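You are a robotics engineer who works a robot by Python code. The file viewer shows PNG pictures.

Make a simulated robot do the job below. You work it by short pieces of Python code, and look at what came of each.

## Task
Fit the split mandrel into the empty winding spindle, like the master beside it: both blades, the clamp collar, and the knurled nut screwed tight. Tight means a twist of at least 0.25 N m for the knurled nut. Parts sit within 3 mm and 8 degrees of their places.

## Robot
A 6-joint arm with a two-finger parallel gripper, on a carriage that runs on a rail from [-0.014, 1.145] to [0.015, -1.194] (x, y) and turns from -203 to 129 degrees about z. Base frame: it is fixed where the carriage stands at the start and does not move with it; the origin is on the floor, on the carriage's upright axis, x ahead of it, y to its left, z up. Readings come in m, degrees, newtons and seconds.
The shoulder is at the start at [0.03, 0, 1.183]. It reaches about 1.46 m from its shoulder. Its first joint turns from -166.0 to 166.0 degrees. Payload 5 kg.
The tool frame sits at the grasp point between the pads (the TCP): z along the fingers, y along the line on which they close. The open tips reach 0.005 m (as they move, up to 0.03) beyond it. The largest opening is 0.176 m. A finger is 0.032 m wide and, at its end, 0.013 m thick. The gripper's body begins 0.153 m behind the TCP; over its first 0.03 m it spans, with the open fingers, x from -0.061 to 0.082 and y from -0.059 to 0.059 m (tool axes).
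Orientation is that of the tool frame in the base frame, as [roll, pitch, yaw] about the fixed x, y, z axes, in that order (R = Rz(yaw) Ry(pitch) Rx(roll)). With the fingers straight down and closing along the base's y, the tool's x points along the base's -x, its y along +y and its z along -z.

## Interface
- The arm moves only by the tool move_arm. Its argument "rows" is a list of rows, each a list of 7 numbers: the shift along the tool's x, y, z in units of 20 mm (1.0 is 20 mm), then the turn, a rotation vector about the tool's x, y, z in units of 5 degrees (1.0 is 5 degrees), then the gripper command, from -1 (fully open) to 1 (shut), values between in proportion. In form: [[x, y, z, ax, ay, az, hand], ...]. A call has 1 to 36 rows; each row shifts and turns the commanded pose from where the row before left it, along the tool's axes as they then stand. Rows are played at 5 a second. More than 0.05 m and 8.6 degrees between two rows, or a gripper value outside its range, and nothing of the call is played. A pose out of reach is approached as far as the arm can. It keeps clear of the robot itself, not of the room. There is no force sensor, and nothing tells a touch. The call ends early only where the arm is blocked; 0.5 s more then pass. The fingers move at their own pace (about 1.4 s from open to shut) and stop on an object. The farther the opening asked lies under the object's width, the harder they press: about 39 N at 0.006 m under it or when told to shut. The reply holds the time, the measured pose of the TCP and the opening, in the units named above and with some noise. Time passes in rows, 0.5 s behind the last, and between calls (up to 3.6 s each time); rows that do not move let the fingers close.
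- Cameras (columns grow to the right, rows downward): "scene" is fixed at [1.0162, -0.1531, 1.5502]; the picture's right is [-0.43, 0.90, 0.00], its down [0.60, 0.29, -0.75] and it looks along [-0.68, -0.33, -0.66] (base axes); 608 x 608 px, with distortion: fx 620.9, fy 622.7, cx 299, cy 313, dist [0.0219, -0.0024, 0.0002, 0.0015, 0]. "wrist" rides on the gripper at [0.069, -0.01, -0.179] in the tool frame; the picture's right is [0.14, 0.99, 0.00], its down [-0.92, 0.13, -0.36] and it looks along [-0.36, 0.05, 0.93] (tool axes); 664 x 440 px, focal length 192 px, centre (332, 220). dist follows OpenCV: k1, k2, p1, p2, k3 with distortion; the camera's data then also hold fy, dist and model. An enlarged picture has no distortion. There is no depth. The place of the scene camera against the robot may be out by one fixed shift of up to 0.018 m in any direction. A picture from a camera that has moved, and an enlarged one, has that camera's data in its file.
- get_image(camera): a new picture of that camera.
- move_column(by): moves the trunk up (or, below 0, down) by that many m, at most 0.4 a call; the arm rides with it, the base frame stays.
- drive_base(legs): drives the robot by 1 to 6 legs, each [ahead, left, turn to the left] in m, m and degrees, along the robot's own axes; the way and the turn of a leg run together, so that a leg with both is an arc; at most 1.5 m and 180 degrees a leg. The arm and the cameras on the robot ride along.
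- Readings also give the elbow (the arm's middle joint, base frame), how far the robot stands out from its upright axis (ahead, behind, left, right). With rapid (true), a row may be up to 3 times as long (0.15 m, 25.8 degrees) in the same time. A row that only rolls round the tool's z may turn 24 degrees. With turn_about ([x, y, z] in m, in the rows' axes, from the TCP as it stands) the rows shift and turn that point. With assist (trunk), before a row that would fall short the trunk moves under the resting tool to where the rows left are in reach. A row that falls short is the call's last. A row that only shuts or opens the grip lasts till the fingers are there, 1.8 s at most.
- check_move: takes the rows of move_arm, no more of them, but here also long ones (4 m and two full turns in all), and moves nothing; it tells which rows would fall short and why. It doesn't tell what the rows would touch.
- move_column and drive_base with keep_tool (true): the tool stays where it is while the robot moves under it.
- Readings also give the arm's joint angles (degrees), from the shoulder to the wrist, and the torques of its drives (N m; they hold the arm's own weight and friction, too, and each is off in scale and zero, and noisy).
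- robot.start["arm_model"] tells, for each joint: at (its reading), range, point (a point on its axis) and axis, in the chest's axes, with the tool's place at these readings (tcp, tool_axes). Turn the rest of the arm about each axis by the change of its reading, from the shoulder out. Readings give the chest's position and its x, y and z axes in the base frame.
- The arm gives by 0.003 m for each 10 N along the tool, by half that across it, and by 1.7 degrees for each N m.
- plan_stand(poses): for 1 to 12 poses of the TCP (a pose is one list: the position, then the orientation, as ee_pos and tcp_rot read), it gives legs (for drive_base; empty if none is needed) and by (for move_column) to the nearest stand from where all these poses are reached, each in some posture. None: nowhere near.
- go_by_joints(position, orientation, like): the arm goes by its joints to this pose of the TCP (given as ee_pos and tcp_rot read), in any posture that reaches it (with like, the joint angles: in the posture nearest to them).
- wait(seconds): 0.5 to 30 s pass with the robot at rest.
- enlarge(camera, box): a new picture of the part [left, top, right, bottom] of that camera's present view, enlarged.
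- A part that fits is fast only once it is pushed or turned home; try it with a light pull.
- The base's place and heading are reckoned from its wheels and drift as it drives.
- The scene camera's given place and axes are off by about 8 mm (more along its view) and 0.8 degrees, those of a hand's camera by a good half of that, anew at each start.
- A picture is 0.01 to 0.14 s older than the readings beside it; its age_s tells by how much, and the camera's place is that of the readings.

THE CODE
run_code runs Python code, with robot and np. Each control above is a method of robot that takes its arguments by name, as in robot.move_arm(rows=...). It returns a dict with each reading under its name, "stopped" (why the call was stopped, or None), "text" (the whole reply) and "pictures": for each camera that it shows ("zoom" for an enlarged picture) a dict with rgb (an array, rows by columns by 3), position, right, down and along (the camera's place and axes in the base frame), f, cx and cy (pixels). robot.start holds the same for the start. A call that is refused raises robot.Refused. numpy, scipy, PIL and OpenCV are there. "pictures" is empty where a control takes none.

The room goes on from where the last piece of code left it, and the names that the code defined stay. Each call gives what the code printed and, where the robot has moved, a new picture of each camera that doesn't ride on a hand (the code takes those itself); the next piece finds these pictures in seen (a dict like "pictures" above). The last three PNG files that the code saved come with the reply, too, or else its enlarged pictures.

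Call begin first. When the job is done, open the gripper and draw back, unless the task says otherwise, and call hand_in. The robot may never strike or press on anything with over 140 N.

Request:
begin()

```text
The code runs in /workdir/runs/start0.
time_s: 0.0
ee_pos: [0.1114, -0.7044, 1.1245]
tcp_rot: [179.9, 0.0, 180.0]
finger_gap: 0.1759
joint angles: [83.3, 26.8, 0.0, 105.8, 0.0, 47.4, -83.3]
joint torques: [1.99, -53.27, -2.74, -14.89, -0.09, -0.09, 0.42]
elbow: [0.0718, -0.3305, 1.7444]
trunk travel left (down, up): [-0.15, 0.2]
robot x, y, heading: [0.0011, -0.0026, 0.1]
stands out: [0.247, 0.247, 1.377, 1.426]
chest position: [0.0001, -0.0012, 1.1831]
chest axes: [[1.0, 0.0, 0.0], [0.0, 1.0, 0.0], [0.0, 0.0, 1.0]]
at 0 s; pictures: scene
```

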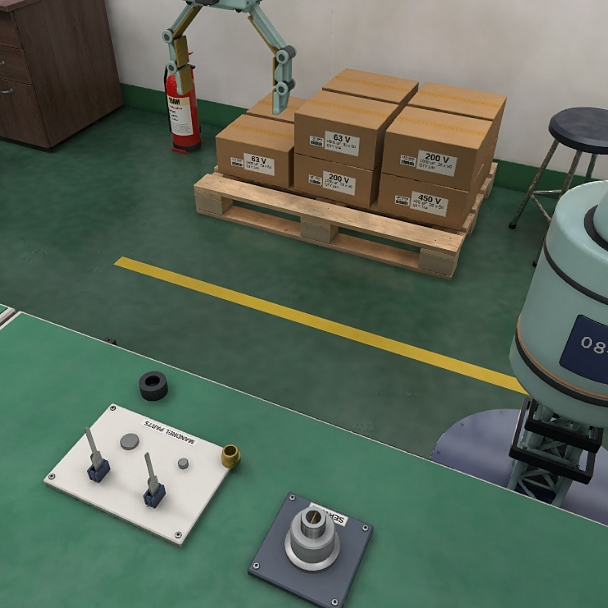

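```python
import json
def show(d, depth=0):
    for k,v in d.items():
        if k=='pictures':
            for c,p in v.items():
                print(c, {kk:(vv if kk!='rgb' else vv.shape) for kk,vv in p.items()})
        else: print(k, v)
show(robot.start)
r=robot.get_image(camera='wrist'); show(r)
from PIL import Image
Image.fromarray(r['pictures']['wrist']['rgb']).save('w.png')
r=robot.enlarge(camera='scene', box=[30,350,270,590]); Image.fromarray(r['pictures']['zoom']['rgb']).save('z1.png')
show(r)
r=robot.enlarge(camera='scene', box=[240,468,380,608]); Image.fromarray(r['pictures']['zoom']['rgb']).save('z2.png')
```

```text
stopped None
text time_s: 0.0
ee_pos: [0.1114, -0.7044, 1.1245]
tcp_rot: [179.9, 0.0, 180.0]
finger_gap: 0.1759
joint angles: [83.3, 26.8, 0.0, 105.8, 0.0, 47.4, -83.3]
joint torques: [1.99, -53.27, -2.74, -14.89, -0.09, -0.09, 0.42]
elbow: [0.0718, -0.3305, 1.7444]
trunk travel left (down, up): [-0.15, 0.2]
robot x, y, heading: [0.0011, -0.0026, 0.1]
stands out: [0.247, 0.247, 1.377, 1.426]
chest position: [0.0001, -0.0012, 1.1831]
chest axes: [[1.0, 0.0, 0.0], [0.0, 1.0, 0.0], [0.0, 0.0, 1.0]]
time_s 0.0
ee_pos [0.1114, -0.7044, 1.1245]
tcp_rot [179.9, 0.0, 180.0]
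finger_gap 0.1759
joint angles [83.3, 26.8, 0.0, 105.8, 0.0, 47.4, -83.3]
joint torques [1.99, -53.27, -2.74, -14.89, -0.09, -0.09, 0.42]
elbow [0.0718, -0.3305, 1.7444]
trunk travel left (down, up) [-0.15, 0.2]
robot x, y, heading [0.0011, -0.0026, 0.1]
stands out [0.247, 0.247, 1.377, 1.426]
chest position [0.0001, -0.0012, 1.1831]
chest axes [[1.0, 0.0, 0.0], [0.0, 1.0, 0.0], [0.0, 0.0, 1.0]]
scene {'position': array([ 1.0162, -0.1531,  1.5502]), 'right': array([-0.4348,  0.9005,  0.    ]), 'down': array([ 0.5956,  0.2876, -0.75  ]), 'along': array([-0.6754, -0.3261, -0.6614]), 'f': 620.9, 'cx': 299.0, 'cy': 313.0, 'fy': 622.7, 'dist': array([ 0.0219, -0.0024,  0.0002,  0.0015,  0.    ]), 'model': 'radial', 'age_s': 0.061, 'rgb': (608, 608, 3)}
wrist {'position': array([ 0.0424, -0.7141,  1.3031]), 'right': array([-0.1377,  0.9905,  0.0011]), 'down': array([0.923 , 0.1279, 0.3629]), 'along': array([ 0.3593,  0.051 , -0.9318]), 'f': 191.6, 'cx': 332.0, 'cy': 220.0, 'age_s': 0.041, 'rgb': (440, 664, 3)}
arm_model {'at': [83.35, 26.81, 0.0, 105.81, 0.0, 47.38, -83.35], 'range': [[-164.0, 164.0], [-84.0, 118.0], [0.0, 0.0], [2.0, 147.0], [-164.0, 164.0], [-115.0, 115.0], [-172.0, 172.0]], 'point': [[0.03, 0.0, -0.178], [0.03, 0.0, 0.0], [0.0402, -0.0873, 0.1739], [0.0686, -0.3309, 0.5595], [0.085, -0.4712, 0.4907], [0.1122, -0.705, 0.2741], [0.1122, -0.705, 0.2041]], 'axis': [[0.0, 0.0, -1.0], [0.9933, 0.1159, 0.0], [0.0, 0.0, 0.0], [0.9933, 0.1159, 0.0], [0.0853, -0.7309, -0.6772], [0.9933, 0.1159, 0.0], [0.0, 0.0001, -1.0]], 'slides': [False, False, False, False, False, False, False], 'tcp': [0.1122, -0.705, -0.0589], 'tool_axes': [[-1.0, -0.0001, 0.0], [-0.0001, 1.0, 0.0001], [0.0, 0.0001, -1.0]]}
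stopped None
text taken
taken 
wrist {'position': array([ 0.0424, -0.7141,  1.3031]), 'right': array([-0.1377,  0.9905,  0.0011]), 'down': array([0.923 , 0.1279, 0.3629]), 'along': array([ 0.3593,  0.051 , -0.9318]), 'f': 191.6, 'cx': 332.0, 'cy': 220.0, 'age_s': 0.041, 'rgb': (440, 664, 3)}
stopped None
text 2.54 times; it has an f, cx and cy of its own
2.54 times; it has an f, cx and cy of its own 
zoom {'position': array([ 1.0162, -0.1531,  1.5502]), 'right': array([-0.4348,  0.9005,  0.    ]), 'down': array([ 0.5956,  0.2876, -0.75  ]), 'along': array([-0.6754, -0.3261, -0.6614]), 'f': 1577.0, 'cx': 681.6, 'cy': -92.0, 'age_s': 0.061, 'rgb': (608, 608, 3)}
at 0 s; pictures: w.png, z1.png, z2.png
```

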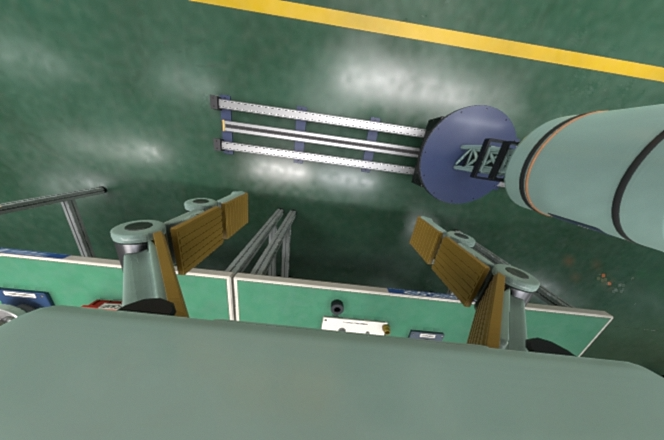

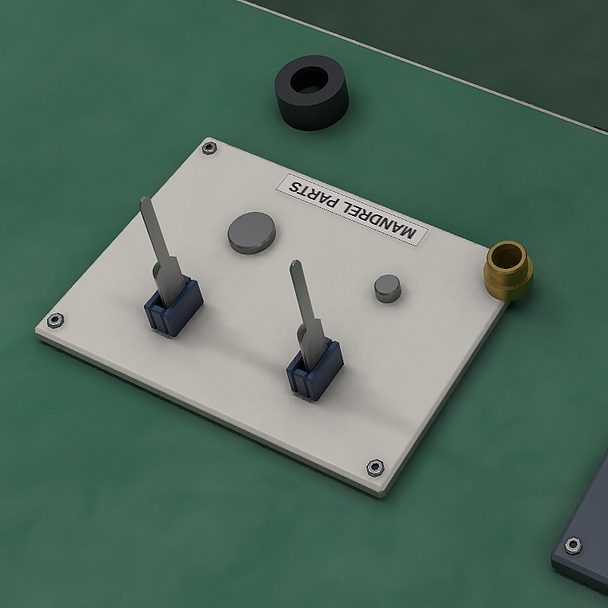

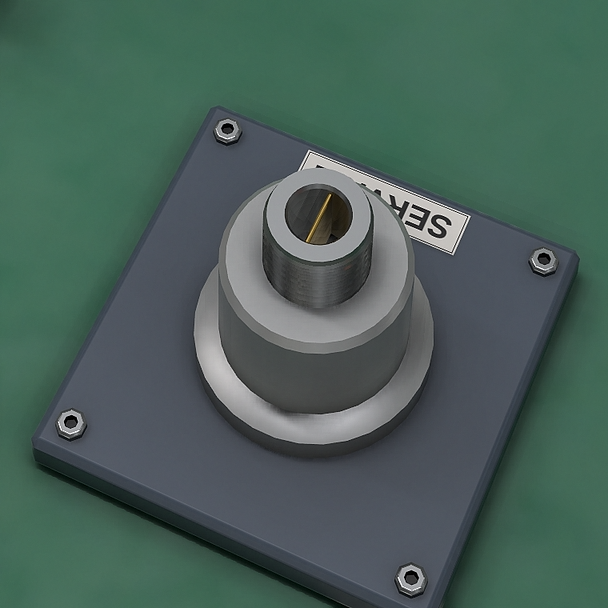

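```python
from scipy.spatial.transform import Rotation as Rot
import cv2
np.set_printoptions(precision=4, suppress=True)
def ray(p,u,v):
    x=(u-p['cx'])/p['f']; y=(v-p['cy'])/p.get('fy',p['f'])
    if 'dist' in p:
        K=np.eye(3)
        q=cv2.undistortPoints(np.array([[[x,y]]],float),K,np.array(p['dist'],float))[0,0]; x,y=q
    d=np.array(p['along'])+x*np.array(p['right'])+y*np.array(p['down'])
    return np.array(p['position'],float), d/np.linalg.norm(d)
def onz(p,u,v,z):
    o,d=ray(p,u,v); return o+d*(z-o[2])/d[2]
def tri(obs):
    A=np.zeros((3,3));b=np.zeros(3);rs=[]
    for p,u,v in obs:
        o,d=ray(p,u,v);M=np.eye(3)-np.outer(d,d);A+=M;b+=M@o;rs.append((o,M))
    X=np.linalg.solve(A,b)
    return X,[float(np.linalg.norm(M@(X-o))) for o,M in rs]
def proj(p,X):
    d=np.array(X)-p['position']; z=d@p['along']
    x=d@p['right']/z;y=d@p['down']/z
    if 'dist' in p:
        k1,k2,p1,p2,k3=p['dist'];r2=x*x+y*y;f=1+k1*r2+k2*r2*r2
        x,y=x*f+2*p1*x*y+p2*(r2+2*x*x), y*f+p1*(r2+2*y*y)+2*p2*x*y
    return np.array([p['cx']+p['f']*x,p['cy']+p.get('fy',p['f'])*y])
S0=robot.start['pictures']['scene'];W0=robot.start['pictures']['wrist']
print(tri([(S0,153,385),(W0,337,307)]))
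print(tri([(S0,111,404),(W0,323,318)]))
print(tri([(S0,20,312),(W0,234,274)]))
r=robot.enlarge(camera='wrist', box=[300,270,470,350]); Image.fromarray(r['pictures']['zoom']['rgb']).save('z1.png')
r=robot.enlarge(camera='wrist', box=[0,240,170,350]); Image.fromarray(r['pictures']['zoom']['rgb']).save('z2.png')
```

```text
(array([ 0.5273, -0.6349,  0.8271]), [0.005629386291960013, 0.005629386291959844])
(array([ 0.5845, -0.6728,  0.8235]), [0.004496619424745678, 0.004496619424745799])
(array([ 0.4681, -0.9768,  0.7972]), [0.006611058189663479, 0.0066110581896630626])
at 0 s; pictures: z1.png, z2.png
```

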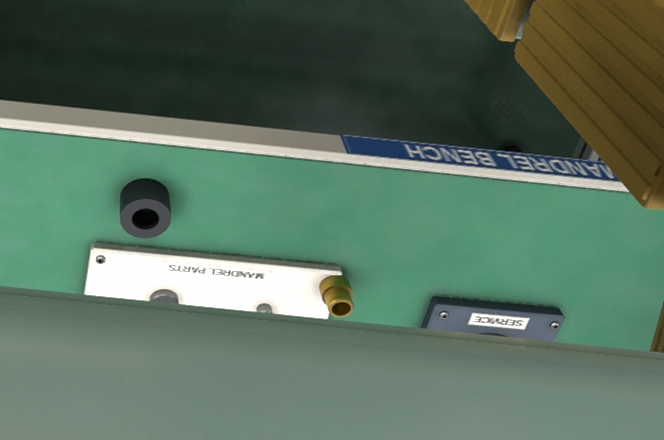

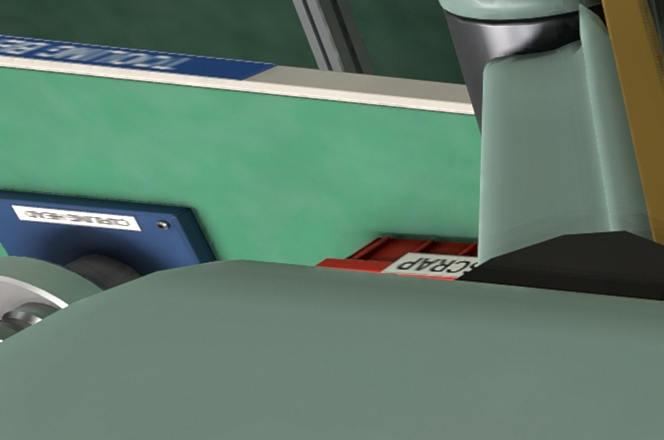

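```python
def Rm(rpy): return Rot.from_euler('xyz',rpy,degrees=True).as_matrix()
def rpy(R): return Rot.from_matrix(R).as_euler('xyz',degrees=True)
class St: pass
st=St(); st.p=np.array(robot.start['ee_pos']); st.R=Rm(robot.start['tcp_rot']); st.g=-1.0; st.last=robot.start
def Rdown(yaw=0,tilt=0):
    # yaw 0: tool x=-X, y=+Y ; tilt about tool y
    return Rot.from_euler('z',yaw,degrees=True).as_matrix()@np.diag([-1.,1,-1])@Rot.from_euler('y',tilt,degrees=True).as_matrix()
def g_of(gap): return float(np.clip(1-2*gap/0.176,-1,1))
def mkrows(p0,R0,p1,R1,g,step=0.03,astep=6.0,n=None):
    rv=Rot.from_matrix(R0.T@R1).as_rotvec()
    if n is None:
        n=int(max(1,np.ceil(np.linalg.norm(p1-p0)/step),np.ceil(np.degrees(np.linalg.norm(rv))/astep)))
    rows=[];R=R0.copy();dR=Rot.from_rotvec(rv/n).as_matrix()
    for i in range(n):
        d=R.T@((p1-p0)/n)
        rows.append([*(d/0.02),*(np.degrees(rv/n)/5),g]); R=R@dR
    return [[float(x) for x in r] for r in rows]
def rep(r,tag=''):
    st.last=r
    print(tag,'t',r['time_s'],'pos',r['ee_pos'],'rot',r['tcp_rot'],'gap',r['finger_gap'],'err',np.round((np.array(r['ee_pos'])-st.p)*1000,1),'stopped',r['stopped'])
def go(p=None,R=None,g=None,step=0.03,astep=6.0,hold=0,quiet=False):
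    p=st.p.copy() if p is None else np.array(p,float); R=st.R if R is None else R; g=st.g if g is None else g
    rows=mkrows(st.p,st.R,p,R,g,step,astep)+[[0,0,0,0,0,0,g]]*hold
    for i in range(0,len(rows),36):
        r=robot.move_arm(rows=rows[i:i+36])
        if r['stopped']:
            print('STOPPED',r['text']); st.p=np.array(r['ee_pos']); st.R=Rm(r['tcp_rot']); st.g=g; st.last=r
            return r
    st.p=p;st.R=R;st.g=g;st.last=r
    if not quiet: rep(r)
    return r
def snap(name=None,cam='wrist'):
    p=robot.get_image(camera=cam)['pictures'][cam]
    if name: Image.fromarray(p['rgb']).save(name)
    return p
def zoom(box,name=None,cam='wrist'):
    p=robot.enlarge(camera=cam,box=[int(round(b)) for b in box])['pictures']['zoom']
    if name: Image.fromarray(p['rgb']).save(name)
    return p
r=go([0.60,-0.50,1.12],Rdown(0))
print(r['text'])
W1=snap('w.png')
```

```text
t 4.2 pos [0.6025, -0.5004, 1.1192] rot [-179.9, -0.3, 180.0] gap 0.1759 err [ 2.5 -0.4 -0.8] stopped None
time_s: 4.2
ee_pos: [0.6025, -0.5004, 1.1192]
tcp_rot: [-179.9, -0.3, 180.0]
finger_gap: 0.1759
joint angles: [41.1, 30.7, 0.0, 99.1, -0.4, 50.4, -40.8]
joint torques: [3.54, -58.81, -1.75, -15.38, -0.48, -0.11, 0.42]
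elbow: [0.3094, -0.2447, 1.7183]
joints allow a turn about the tool's z of: [210.0, -130.0]
trunk travel left (down, up): [-0.15, 0.2]
robot x, y, heading: [0.0011, -0.0026, 0.1]
stands out: [0.675, 0.247, 1.377, 1.426]
chest position: [0.0003, -0.0013, 1.1831]
chest axes: [[1.0, -0.0001, -0.0001], [0.0001, 1.0, 0.0001], [0.0001, -0.0001, 1.0]]
at 4 s; pictures: scene, w.png
```

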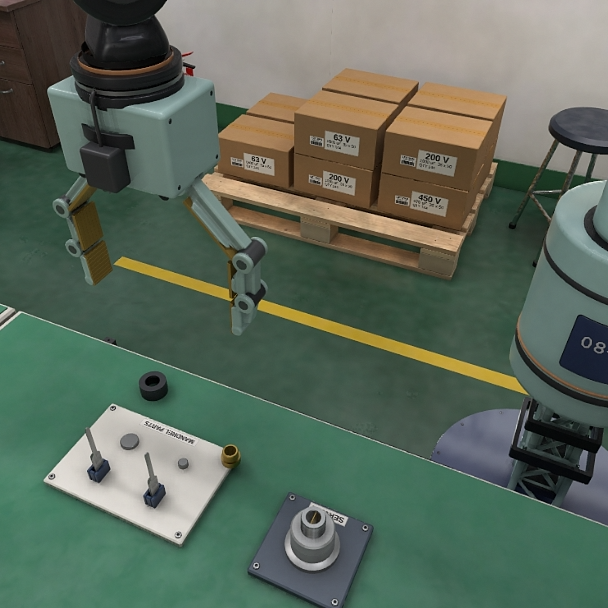

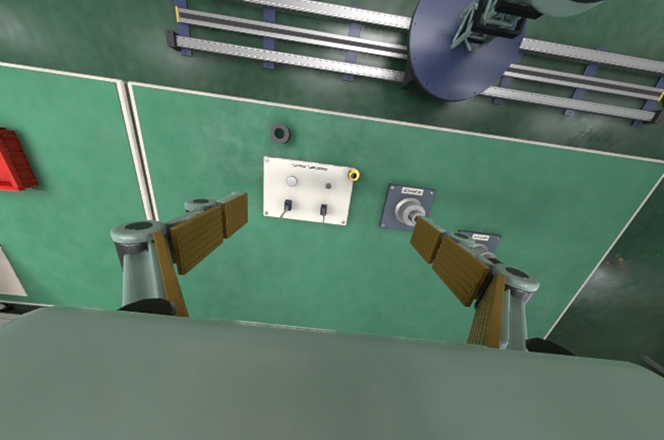

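```python
for uv in [(480,245),(408,208),(354,175),(280,133),(288,205),(324,210)]: print(uv,onz(W1,*uv,0.82))
r=go([0.66,-0.19,1.06],Rdown(0))
W2=snap('w.png')
Z=zoom([232,100,452,300],'z1.png')
```

```text
(480, 245) [ 0.7307 -0.0627  0.82  ]
(408, 208) [ 0.6536 -0.2929  0.82  ]
(354, 175) [ 0.59   -0.4474  0.82  ]
(280, 133) [ 0.521  -0.6312  0.82  ]
(288, 205) [ 0.6892 -0.6033  0.82  ]
(324, 210) [ 0.6897 -0.509   0.82  ]
 t 6.9 pos [0.6606, -0.1908, 1.057] rot [-179.5, -0.2, 179.9] gap 0.1759 err [ 0.6 -0.8 -3. ] stopped None
at 7 s; pictures: scene, w.png, z1.png
```

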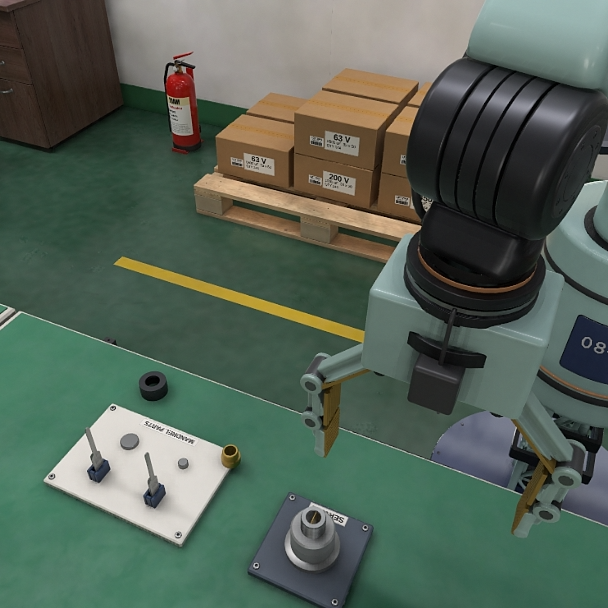

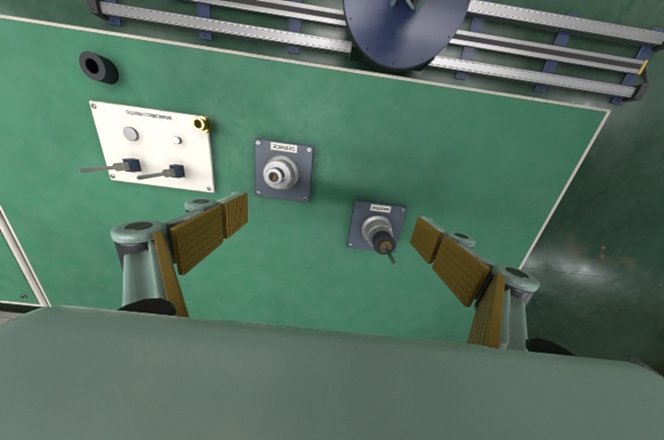

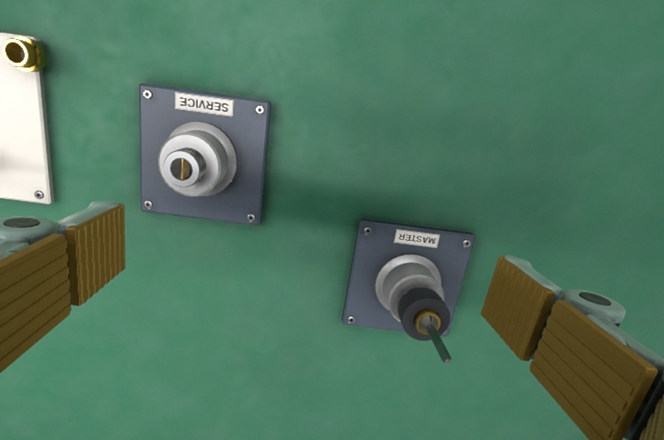

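```python
Za=zoom([325,195,436,269],'z1.png')
Zb=zoom([225,135,336,209],'z2.png')
Zc=zoom([75,110,215,203],'z3.png')
```

```text
at 7 s; pictures: z1.png, z2.png, z3.png
```

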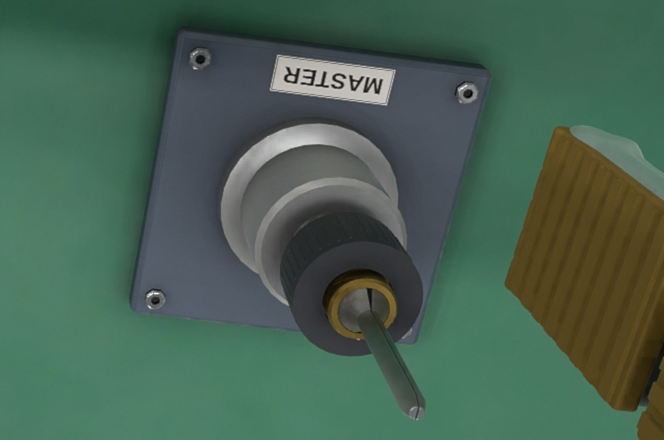

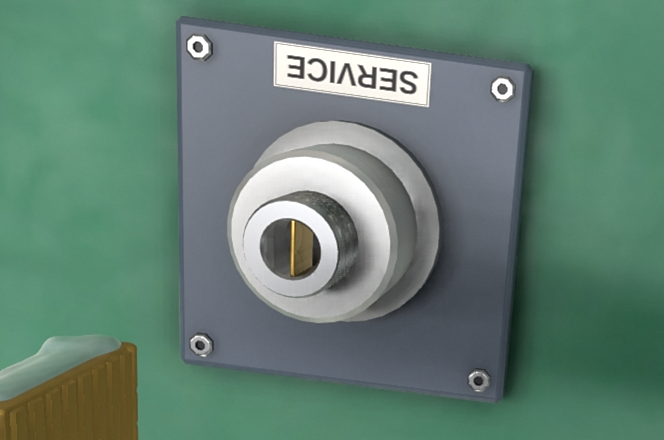

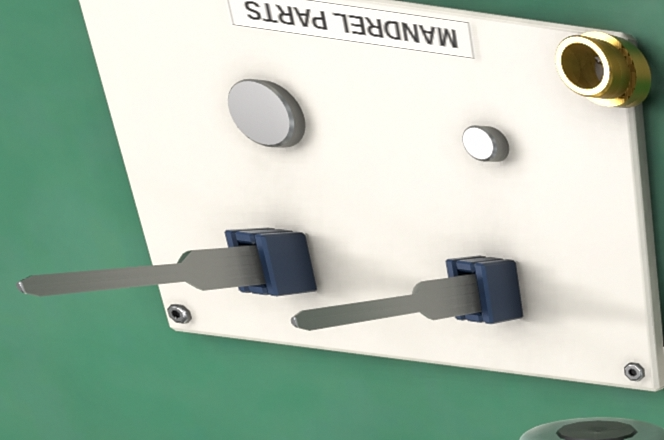

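```python
Sz1=zoom([30,350,270,590],cam='scene'); Sz2=zoom([240,468,380,608],cam='scene')
print('spindle top',tri([(Sz2,318,214),(Zb,290,248)]))
print('bolt',tri([(Sz2,228,129),(Zb,198,47)]),tri([(Sz2,543,260),(Zb,502,89)]),tri([(Sz2,71,423),(Zb,201,344)]),tri([(Sz2,411,579),(Zb,479,380)]))
print('blade tips',tri([(Sz1,145,198),(Zc,22,287)]),tri([(Sz1,295,262),(Zc,295,321)]))
print('collar top',tri([(Sz1,508,256),(Zc,584,65)]))
r=go([0.76,-0.12,1.06],Rdown(0),hold=2)
W3=snap('w.png')
print(proj(W3,[0.73,-0.065,0.9]),proj(W3,[0.65,-0.295,0.85]))
```

```text
spindle top (array([ 0.6576, -0.3028,  0.8858]), [0.005351872776871184, 0.005351872776871261])
bolt (array([ 0.6062, -0.3561,  0.8161]), [0.005419352584255519, 0.005419352584255478]) (array([ 0.6063, -0.2514,  0.8209]), [0.0061704124842077955, 0.006170412484207781]) (array([ 0.7103, -0.3539,  0.8187]), [0.005166605235650602, 0.005166605235650482]) (array([ 0.7092, -0.2498,  0.8225]), [0.0057105866844091675, 0.00571058668440925])
blade tips (array([ 0.6859, -0.6111,  0.9144]), [0.002741773468809559, 0.0027417734688097747]) (array([ 0.6849, -0.5192,  0.9143]), [0.003299784574229555, 0.0032997845742295186])
collar top (array([ 0.5864, -0.4639,  0.8294]), [0.004422855982976432, 0.00442285598297638])
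 t 8.5 pos [0.7635, -0.1208, 1.058] rot [-179.9, -0.3, -180.0] gap 0.1759 err [ 3.5 -0.8 -2. ] stopped None
[366.3159 174.865 ] [242.6432 106.6078]
at 9 s; pictures: scene, w.png
```

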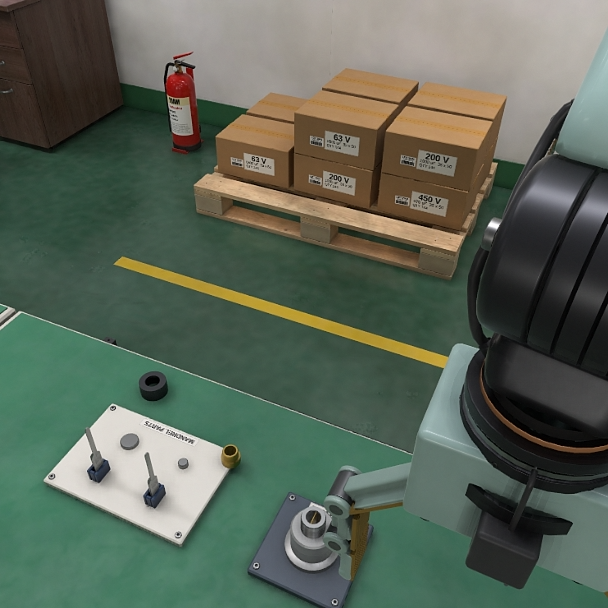

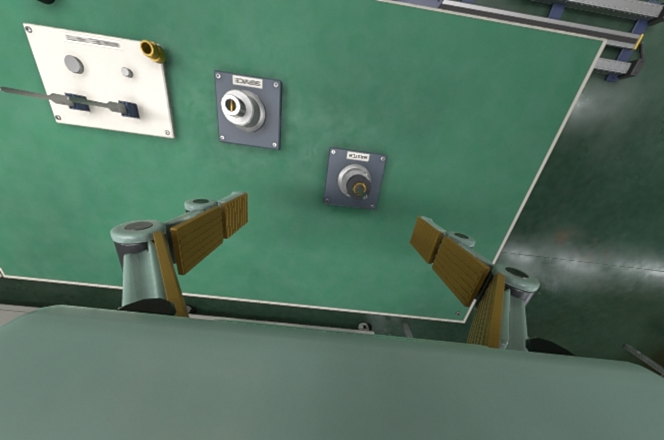

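```python
def zat(X,name=None,p=None,mag=6,cam='wrist'):
    if p is None: p=snap(cam=cam)
    u,v=proj(p,X); H,W=p['rgb'].shape[:2]
    w=W/mag;h=H/mag
    l=np.clip(u-w/2,0,W-w);t=np.clip(v-h/2,0,H-h)
    return zoom([l,t,l+w,t+h],name,cam)
for i in range(5):
    r=robot.wait(seconds=0.5); print(r['ee_pos'],r['tcp_rot'],r['joint angles'],r['joint torques'])
    p=snap(); print('   ',p['position'],p['right'],p['along'])
for i in range(3):
    p=snap(); print('   ',p['position'],p['right'],p['along'])
Zm3=zat([0.73,-0.075,0.88],'z1.png'); print({k:v for k,v in Zm3.items() if k!='rgb'})
```

```text
[0.763, -0.1208, 1.0583] [180.0, -0.1, 180.0] [9.4, 32.7, 0.0, 104.5, 0.0, 42.8, -9.4] [2.89, -58.37, -2.08, -14.27, -0.09, -0.25, 0.28]
    [ 0.6924 -0.1301  1.2371] [-0.138   0.9905  0.0005] [ 0.3579  0.0503 -0.9324]
[0.7611, -0.1214, 1.057] [180.0, -0.1, 180.0] [9.4, 32.7, 0.0, 104.5, 0.0, 42.8, -9.4] [2.64, -58.19, -2.14, -11.43, -0.09, -0.05, 0.26]
    [ 0.6924 -0.1301  1.2371] [-0.1379  0.9905  0.0007] [ 0.3578  0.0504 -0.9324]
[0.7611, -0.1214, 1.057] [180.0, -0.1, 180.0] [9.4, 32.7, 0.0, 104.5, 0.0, 42.8, -9.4] [2.6, -57.32, -1.87, -13.56, -0.07, -0.21, 0.03]
    [ 0.6924 -0.1301  1.237 ] [-0.1379  0.9905  0.0007] [ 0.3578  0.0504 -0.9324]
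[0.7611, -0.1214, 1.057] [180.0, -0.1, 180.0] [9.4, 32.7, 0.0, 104.5, 0.0, 42.8, -9.4] [1.97, -56.68, -1.26, -13.11, -0.37, -0.39, 0.17]
    [ 0.6924 -0.1301  1.2371] [-0.1379  0.9905  0.0007] [ 0.3578  0.0504 -0.9324]
[0.7611, -0.1214, 1.057] [180.0, -0.1, 180.0] [9.4, 32.7, 0.0, 104.5, 0.0, 42.8, -9.4] [1.6, -57.85, -0.03, -13.38, -0.29, -0.15, 0.47]
    [ 0.6924 -0.1301  1.2371] [-0.1379  0.9905  0.0007] [ 0.3578  0.0504 -0.9324]
    [ 0.6924 -0.1301  1.2371] [-0.1379  0.9905  0.0007] [ 0.3578  0.0504 -0.9324]
    [ 0.6924 -0.1301  1.2371] [-0.1379  0.9905  0.0007] [ 0.3578  0.0504 -0.9324]
    [ 0.6924 -0.1301  1.2371] [-0.1379  0.9905  0.0007] [ 0.3578  0.0504 -0.9324]
{'position': array([ 0.6924, -0.1301,  1.2371]), 'right': array([-0.1379,  0.9905,  0.0007]), 'down': array([0.9236, 0.1283, 0.3613]), 'along': array([ 0.3578,  0.0504, -0.9324]), 'f': 1139.2, 'cx': 171.5, 'cy': 505.4, 'age_s': 0.028}
at 11 s; pictures: scene, z1.png
```

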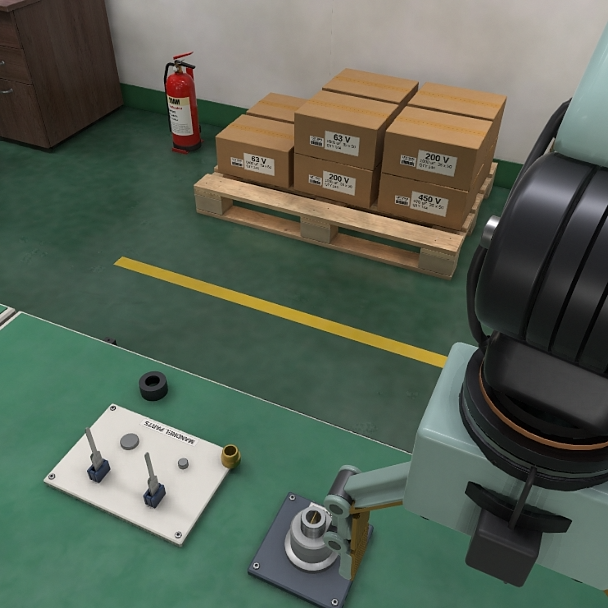

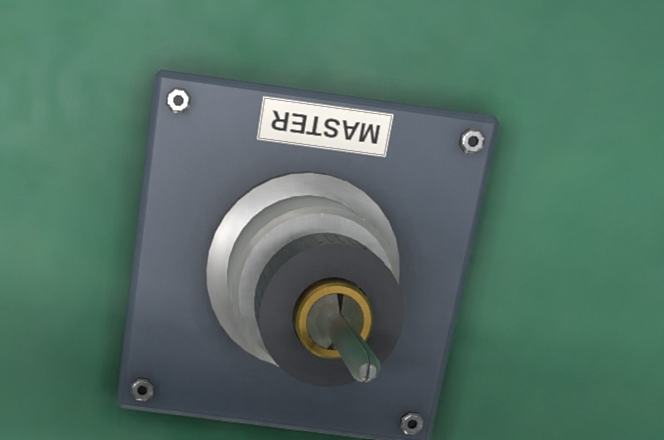

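```python
print('master tip',tri([(Za,417,412),(Zm3,368,372)]))
print('master collar top',tri([(Za,362,308),(Zm3,333,321)]))
mb=[tri([(Za,*a),(Zm3,*b)]) for a,b in [((200,58),(178,100)),((467,93),(472,140)),((156,299),(142,390))]]
print(mb)
def settle(tol=0.00015,n=6):
    prev=None
    for i in range(n):
        r=robot.wait(seconds=0.5); p=np.array(r['ee_pos'])
        if prev is not None and np.linalg.norm(p-prev)<tol and i>=1: break
        prev=p
    st.last=r
    return r
def pose():
    return np.array(st.last['ee_pos']),Rm(st.last['tcp_rot'])
views=[]
def survey(pts):
    r=settle(); W=snap(); v={'r':{k:r[k] for k in ['ee_pos','tcp_rot','joint angles']},'W':W,'z':{}}
    for k,X in pts.items():
        d=np.array(X)-W['position']
        if d@W['along']<0.05: continue
        u,vv=proj(W,X)
        if 10<u<654 and 10<vv<310: v['z'][k]=zat(X,p=W)
    views.append(v); return v
pts={'s0':[0.606,-0.351,0.818],'s1':[0.606,-0.247,0.818],'s2':[0.710,-0.350,0.818],'s3':[0.709,-0.246,0.818],
     'm0':mb[0][0],'m1':mb[1][0],'m2':mb[2][0],'spin':[0.6576,-0.298,0.885],'master':[0.735,-0.075,0.92]}
for k,uv in {'p0':(209,147),'p1':(55,320),'p2':(375,467)}.items(): pts[k]=onz(Sz1,*uv,0.812)+[0,0.008,0]
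pts['collar']=[0.5864,-0.46,0.825]; pts['nut']=[0.527,-0.63,0.82]; pts['b0']=[0.686,-0.608,0.87]; pts['b1']=[0.685,-0.516,0.87]
print(pts)
v=survey(pts)
def sheet(ims,name,cols=4,sc=0.5):
    ims=[cv2.resize(i,None,fx=sc,fy=sc,interpolation=cv2.INTER_AREA) if sc!=1 else i for i in ims]
    h=max(i.shape[0] for i in ims);w=max(i.shape[1] for i in ims);rows=(len(ims)+cols-1)//cols
    S=np.zeros((rows*h,cols*w,3),np.uint8)
    for n,i in enumerate(ims): S[n//cols*h:n//cols*h+i.shape[0],n%cols*w:n%cols*w+i.shape[1]]=i
    Image.fromarray(S).save(name)
sheet([z['rgb'] for z in v['z'].values()],'z1.png'); print(list(v['z']))
```

```text
master tip (array([ 0.7537, -0.0746,  0.9735]), [0.0003466285188355918, 0.0003466285188356108])
master collar top (array([ 0.7535, -0.0753,  0.9168]), [0.00019528606393924276, 0.00019528606393914207])
[(array([ 0.7033, -0.1263,  0.831 ]), [0.00017997279240640146, 0.0001799727924063513]), (array([ 0.7023, -0.0261,  0.8332]), [0.00030798893486237423, 0.000307988934862319]), (array([ 0.8047, -0.1252,  0.8311]), [7.019051648653138e-05, 7.019051648670496e-05])]
{'s0': [0.606, -0.351, 0.818], 's1': [0.606, -0.247, 0.818], 's2': [0.71, -0.35, 0.818], 's3': [0.709, -0.246, 0.818], 'm0': array([ 0.7033, -0.1263,  0.831 ]), 'm1': array([ 0.7023, -0.0261,  0.8332]), 'm2': array([ 0.8047, -0.1252,  0.8311]), 'spin': [0.6576, -0.298, 0.885], 'master': [0.735, -0.075, 0.92], 'p0': array([ 0.583 , -0.6712,  0.812 ]), 'p1': array([ 0.7174, -0.6693,  0.812 ]), 'p2': array([ 0.7139, -0.4629,  0.812 ]), 'collar': [0.5864, -0.46, 0.825], 'nut': [0.527, -0.63, 0.82], 'b0': [0.686, -0.608, 0.87], 'b1': [0.685, -0.516, 0.87]}
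['s0', 's1', 's2', 's3', 'm0', 'm1', 'm2', 'spin', 'master', 'p0', 'p1', 'p2', 'collar', 'b0', 'b1']
at 12 s; pictures: scene, z1.png
```

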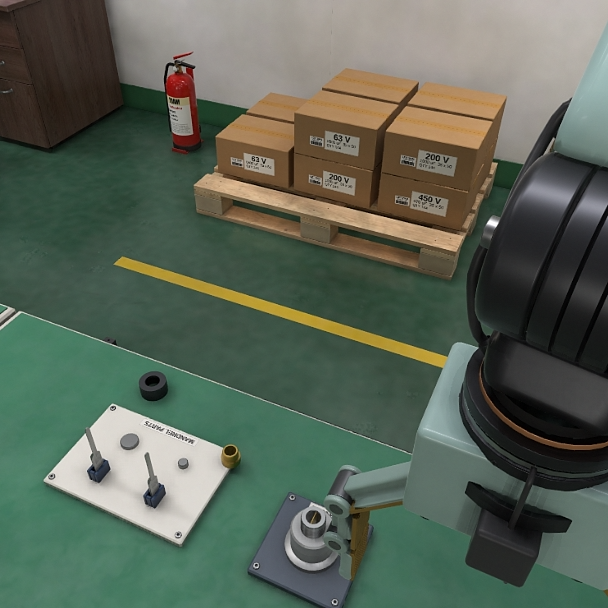

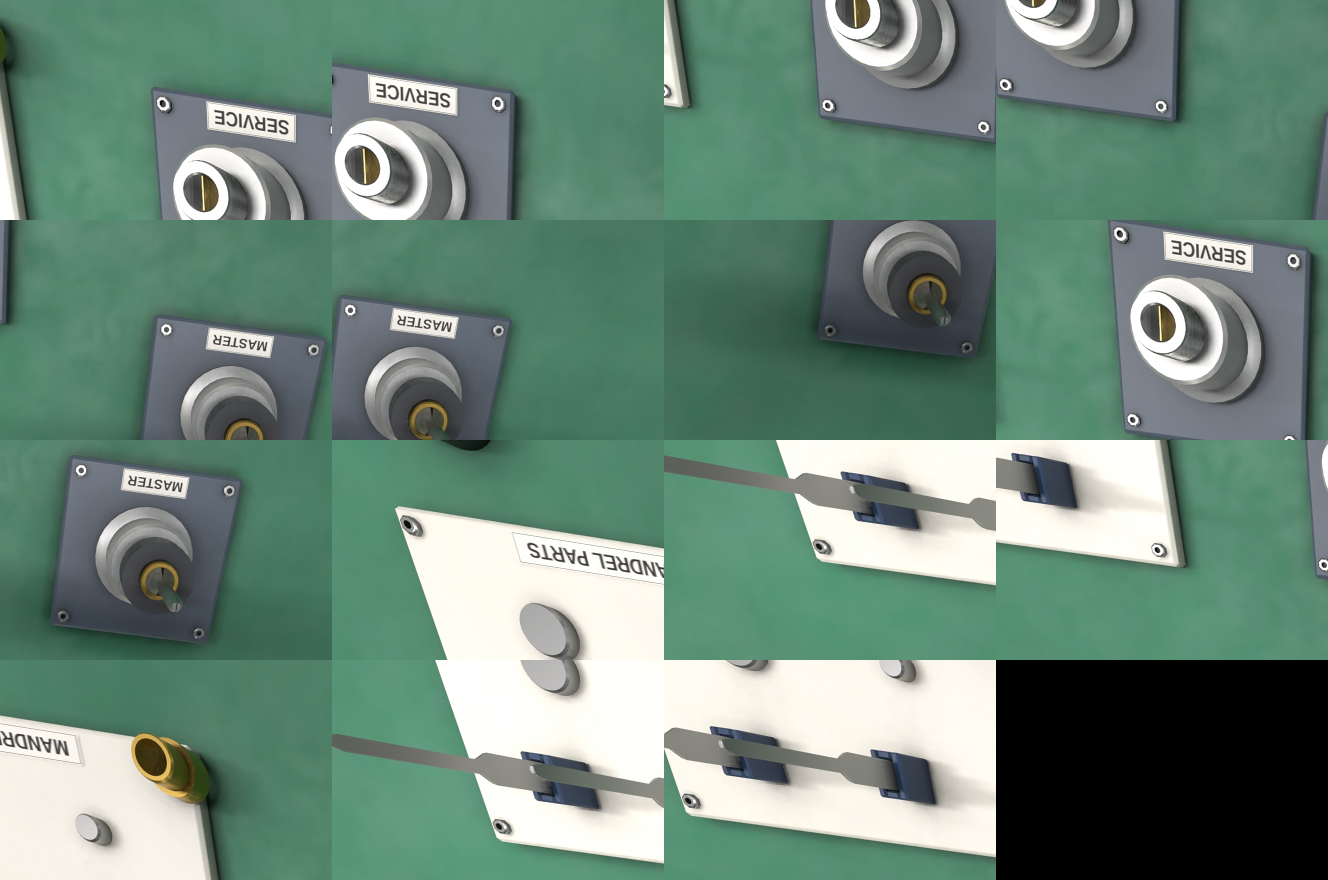

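```python
pts['m0']=[0.70,-0.127,0.82];pts['m1']=[0.70,-0.023,0.82];pts['m2']=[0.804,-0.127,0.82];pts['m3']=[0.804,-0.023,0.82];pts['master']=[0.752,-0.075,0.92]
for p,yaw,tilt in [([0.70,-0.30,1.04],0,0),([0.68,-0.40,1.02],60,0),([0.62,-0.40,1.02],115,0),([0.68,-0.42,1.02],-70,0),([0.60,-0.42,1.02],-150,0),([0.66,-0.55,1.0],0,0)]:
    go(p,Rdown(yaw,tilt),astep=8) if abs(((yaw-(rpy(st.R)[2]-180)+180)%360)-180)<170 and not(yaw==-70) else (go(p,Rdown(20),astep=8),go(p,Rdown(yaw,tilt),astep=8))
    v=survey(pts); print(v['r'],list(v['z']))
sheet([v['W']['rgb'] for v in views[1:]],'z1.png',cols=2,sc=1)
```

```text
t 13.9 pos [0.7024, -0.2989, 1.0361] rot [179.5, 0.0, 180.0] gap 0.1759 err [ 2.4  1.1 -3.9] stopped None
{'ee_pos': [0.7019, -0.2998, 1.0355], 'tcp_rot': [180.0, 0.0, -180.0], 'joint angles': [24.1, 33.6, 0.0, 106.2, 0.0, 40.3, -24.1]} ['s0', 's1', 's2', 's3', 'm0', 'm1', 'm2', 'spin', 'master', 'p0', 'p1', 'p2', 'collar', 'nut', 'b0', 'b1', 'm3']
 t 17.0 pos [0.6797, -0.3992, 1.0184] rot [180.0, -0.1, -120.0] gap 0.1759 err [-0.3  0.8 -1.6] stopped None
{'ee_pos': [0.6795, -0.3988, 1.0183], 'tcp_rot': [-180.0, -0.2, -120.1], 'joint angles': [31.5, 36.5, 0.0, 102.9, -0.3, 40.6, -91.2]} ['s0', 's1', 's2', 's3', 'm0', 'm2', 'spin', 'p1', 'p2', 'collar', 'b0', 'b1']
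 t 19.8 pos [0.6194, -0.4, 1.0162] rot [-179.7, -0.5, -64.9] gap 0.1759 err [-0.6  0.  -3.8] stopped None
{'ee_pos': [0.6195, -0.3997, 1.016], 'tcp_rot': [-179.9, -0.2, -65.3], 'joint angles': [34.1, 33.3, 0.0, 110.2, -0.1, 36.2, -148.8]} ['s0', 's1', 's2', 's3', 'm0', 'm1', 'm2', 'spin', 'master', 'p0', 'p2', 'collar', 'nut', 'b0', 'b1', 'm3']
 t 23.7 pos [0.6795, -0.4199, 1.0179] rot [-179.8, 0.0, -160.0] gap 0.1759 err [-0.5  0.1 -2.1] stopped None
 t 26.5 pos [0.6808, -0.419, 1.0176] rot [-179.6, 0.0, 109.7] gap 0.1759 err [ 0.8  1.  -2.4] stopped None
{'ee_pos': [0.6808, -0.4191, 1.0176], 'tcp_rot': [-179.7, 0.1, 110.0], 'joint angles': [32.7, 37.3, 0.0, 101.2, -0.4, 41.6, 37.7]} ['s0', 's1', 's2', 's3', 'm0', 'm2', 'spin', 'p0', 'p1', 'p2', 'collar', 'nut', 'b0', 'b1']
 t 30.1 pos [0.6006, -0.42, 1.0174] rot [179.9, 0.3, 29.9] gap 0.1759 err [ 0.6  0.  -2.6] stopped None
{'ee_pos': [0.6006, -0.42, 1.0174], 'tcp_rot': [-179.8, 0.3, 30.1], 'joint angles': [36.2, 33.2, 0.0, 110.2, -0.4, 36.7, 114.1]} ['s0', 's1', 's2', 's3', 'spin', 'p0', 'p1', 'p2', 'collar', 'nut', 'b0', 'b1']
 t 35.3 pos [0.6612, -0.552, 0.9983] rot [-179.8, -0.2, -180.0] gap 0.1759 err [ 1.2 -2.  -1.7] stopped None
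{'ee_pos': [0.6593, -0.551, 0.9973], 'tcp_rot': [-179.6, -0.2, 179.9], 'joint angles': [41.0, 42.6, 0.0, 92.5, -0.5, 44.8, -40.5]} ['s0', 's1', 's2', 's3', 'm0', 'm1', 'm2', 'spin', 'master', 'p0', 'p1', 'p2', 'collar', 'nut', 'b0', 'b1', 'm3']
at 36 s; pictures: scene, z1.png
```

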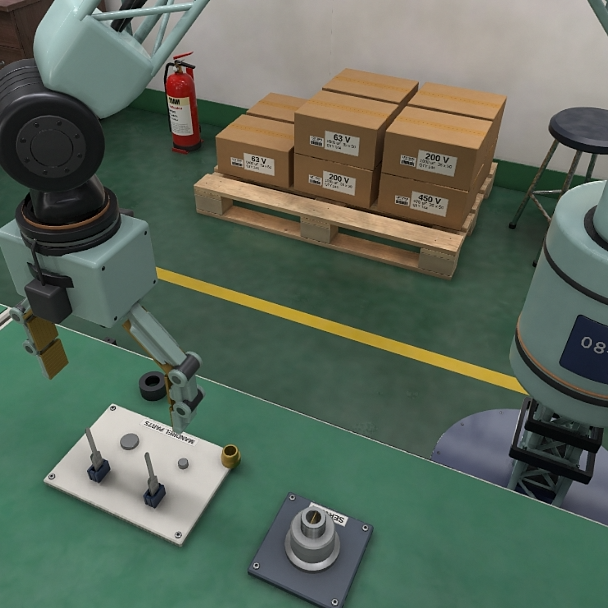

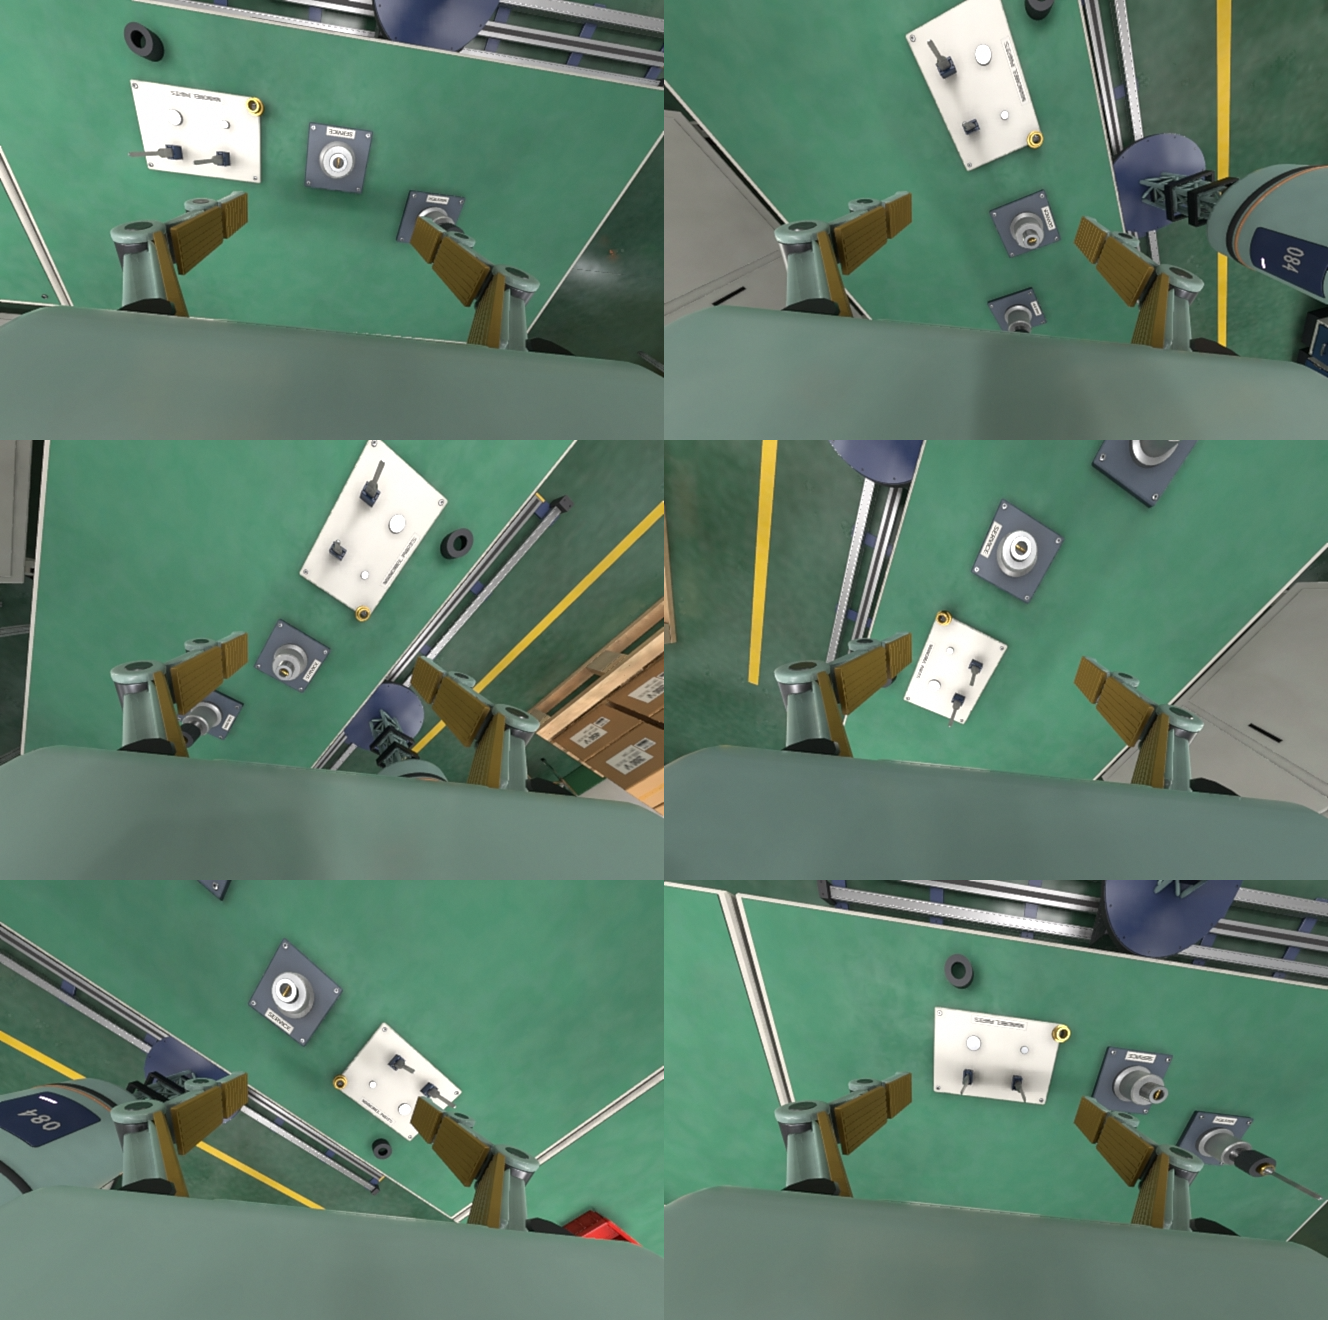

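```python
from scipy import ndimage as ndi
def find_bolt(z,X,rad_mm=14):
    uv=proj(z,X); dist=(np.array(X)-z['position'])@z['along']; s=z['f']/dist/1000
    g=z['rgb'].astype(float).mean(2)
    lg=np.log(g+15)
    resp=ndi.gaussian_filter(lg,2.6*s)-ndi.gaussian_filter(lg,0.8*s)
    yy,xx=np.mgrid[:g.shape[0],:g.shape[1]]
    resp[(xx-uv[0])**2+(yy-uv[1])**2>(rad_mm*s)**2]=-9
    j,i=np.unravel_index(np.argmax(resp),resp.shape)
    m=((xx-i)**2+(yy-j)**2)<(3.2*s)**2
    lo=ndi.gaussian_filter(g,1)[j,i]; ring=m&(((xx-i)**2+(yy-j)**2)>(2.2*s)**2)
    hi=np.percentile(g[ring],40); th=(lo+hi)/2
    lab,n=ndi.label((g<th)&m); l=lab[j,i]
    if l==0: return None
    mk=lab==l
    return np.array([xx[mk].mean(),yy[mk].mean()]), resp[j,i], np.sqrt(mk.sum()/np.pi)/s
obs=[];ims=[]
for vi,v in enumerate(views):
    for k,z in v['z'].items():
        if k[0] in 'smp' and len(k)==2:
            d=find_bolt(z,pts[k])
            if d is None: continue
            uv,sc,rr=d
            im=z['rgb'].copy(); c=cv2.getRectSubPix(im,(60,60),(float(uv[0]),float(uv[1]))); c=cv2.resize(c,(120,120))
            cv2.circle(c,(60,60),1,(255,0,0),-1); cv2.putText(c,f'{len(obs)} v{vi}{k}',(2,12),0,0.45,(255,255,0),1); cv2.putText(c,f'{sc:.2f} {rr:.1f}',(2,114),0,0.45,(255,255,0),1)
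            ims.append(c); obs.append((vi,k,uv,sc,rr))
sheet(ims,'z1.png',cols=11,sc=1)
```

```text
at 36 s; pictures: z1.png
```

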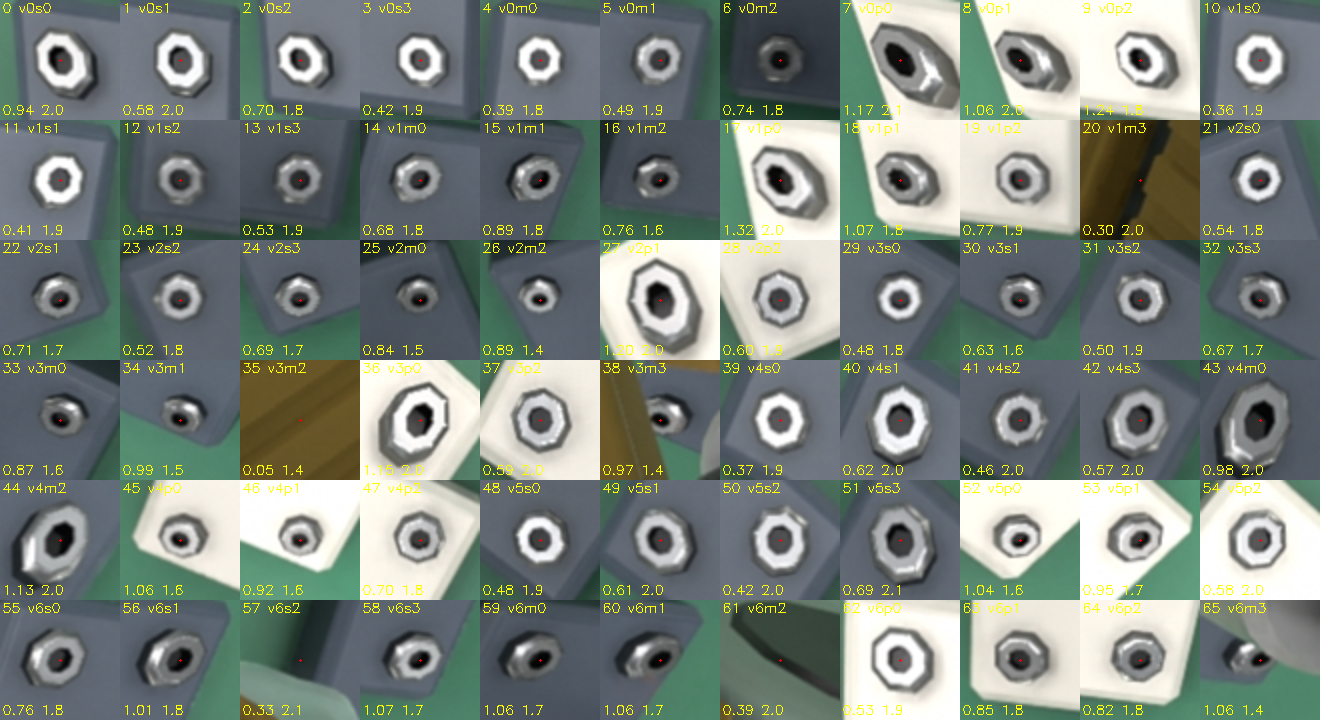

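```python
from scipy.optimize import least_squares
good=[o for i,o in enumerate(obs) if i not in (20,35,57,61,65,38)]
def camR(p):
    M=np.array([p['right'],p['down'],p['along']]).T
    U,_,Vt=np.linalg.svd(M); return U@Vt
def corr(p,c):
    R=camR(p); q=dict(p); q['position']=np.array(p['position'])+R@c[:3]
    R2=R@Rot.from_rotvec(c[3:6]).as_matrix(); q['right'],q['down'],q['along']=R2.T
    return q
def ba(good,c0=None,fs=False):
    keys=sorted({o[1] for o in good})
    x0=np.r_[np.zeros(7),np.concatenate([pts[k] for k in keys])]
    def res(x):
        out=[]
        for vi,k,uv,_,_ in good:
            q=corr(views[vi]['z'][k],x[:6]); 
            if fs: q['f']=q['f']*(1+x[6])
            X=x[7+3*keys.index(k):][:3]
            out+=list(proj(q,X)-uv)
        return np.r_[out,x[:3]/0.005*0.5,x[6]*100]
    s=least_squares(res,x0,loss='soft_l1',x_scale=0.001)
    return s,keys,res(s.x)[:-4].reshape(-1,2)
for fs in (False,True):
    s,keys,rr=ba(good,fs=fs)
    print(s.x[:3]*1000,np.degrees(s.x[3:6]),s.x[6],'rms',np.sqrt((rr**2).mean()))
    for i,k in enumerate(keys): print(k,s.x[7+3*i:][:3])
    for vi in range(len(views)): 
        m=[i for i,o in enumerate(good) if o[0]==vi]; print(vi,rr[m].mean(0),rr[m].std(0))
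```

```text
[ -0.2714   4.6303 -18.206 ] [ 0.2175  0.2127 -0.3468] 1.3207606127222396e-21 rms 1.2419919540952746
m0 [ 0.6993 -0.1263  0.8457]
m1 [ 0.6977 -0.0241  0.8458]
m2 [ 0.8015 -0.1247  0.8454]
p0 [ 0.5824 -0.6593  0.8445]
p1 [ 0.7145 -0.6572  0.8443]
p2 [ 0.7115 -0.4549  0.8439]
s0 [ 0.6025 -0.3484  0.846 ]
s1 [ 0.6009 -0.2461  0.8459]
s2 [ 0.7048 -0.3467  0.8457]
s3 [ 0.7032 -0.2445  0.8459]
0 [ 0.6198 -0.4175] [0.4784 0.2365]
1 [-2.0792  0.2678] [0.4261 0.2764]
2 [ 0.1929 -2.1019] [0.6375 0.9687]
3 [-1.227   1.3708] [0.9408 0.6223]
4 [1.3902 0.3784] [0.9261 0.4406]
5 [-0.1547  0.4986] [0.4183 0.544 ]
6 [ 0.334  -0.7572] [0.4957 0.8433]
[ -0.2725   4.7909 -21.0502] [ 0.1491  0.2086 -0.3395] 0.0034144931927234455 rms 1.2402853552651578
m0 [ 0.6994 -0.1263  0.8474]
m1 [ 0.6978 -0.0242  0.8475]
m2 [ 0.8016 -0.1247  0.8472]
p0 [ 0.5823 -0.6594  0.8459]
p1 [ 0.7145 -0.6573  0.8458]
p2 [ 0.7116 -0.4549  0.8454]
s0 [ 0.6025 -0.3483  0.8475]
s1 [ 0.601  -0.246   0.8476]
s2 [ 0.7048 -0.3467  0.8473]
s3 [ 0.7033 -0.2444  0.8475]
0 [ 0.572 -0.434] [0.3614 0.2728]
1 [-1.9567  0.2649] [0.3616 0.2918]
2 [ 0.2078 -2.1264] [0.6757 1.0169]
3 [-1.2992  1.301 ] [1.0133 0.5902]
4 [1.532  0.3559] [1.0508 0.321 ]
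5 [-0.1682  0.4474] [0.3584 0.4906]
6 [ 0.3019 -0.7795] [0.4017 0.8339]
at 36 s; pictures: none, as the robot has not moved
```

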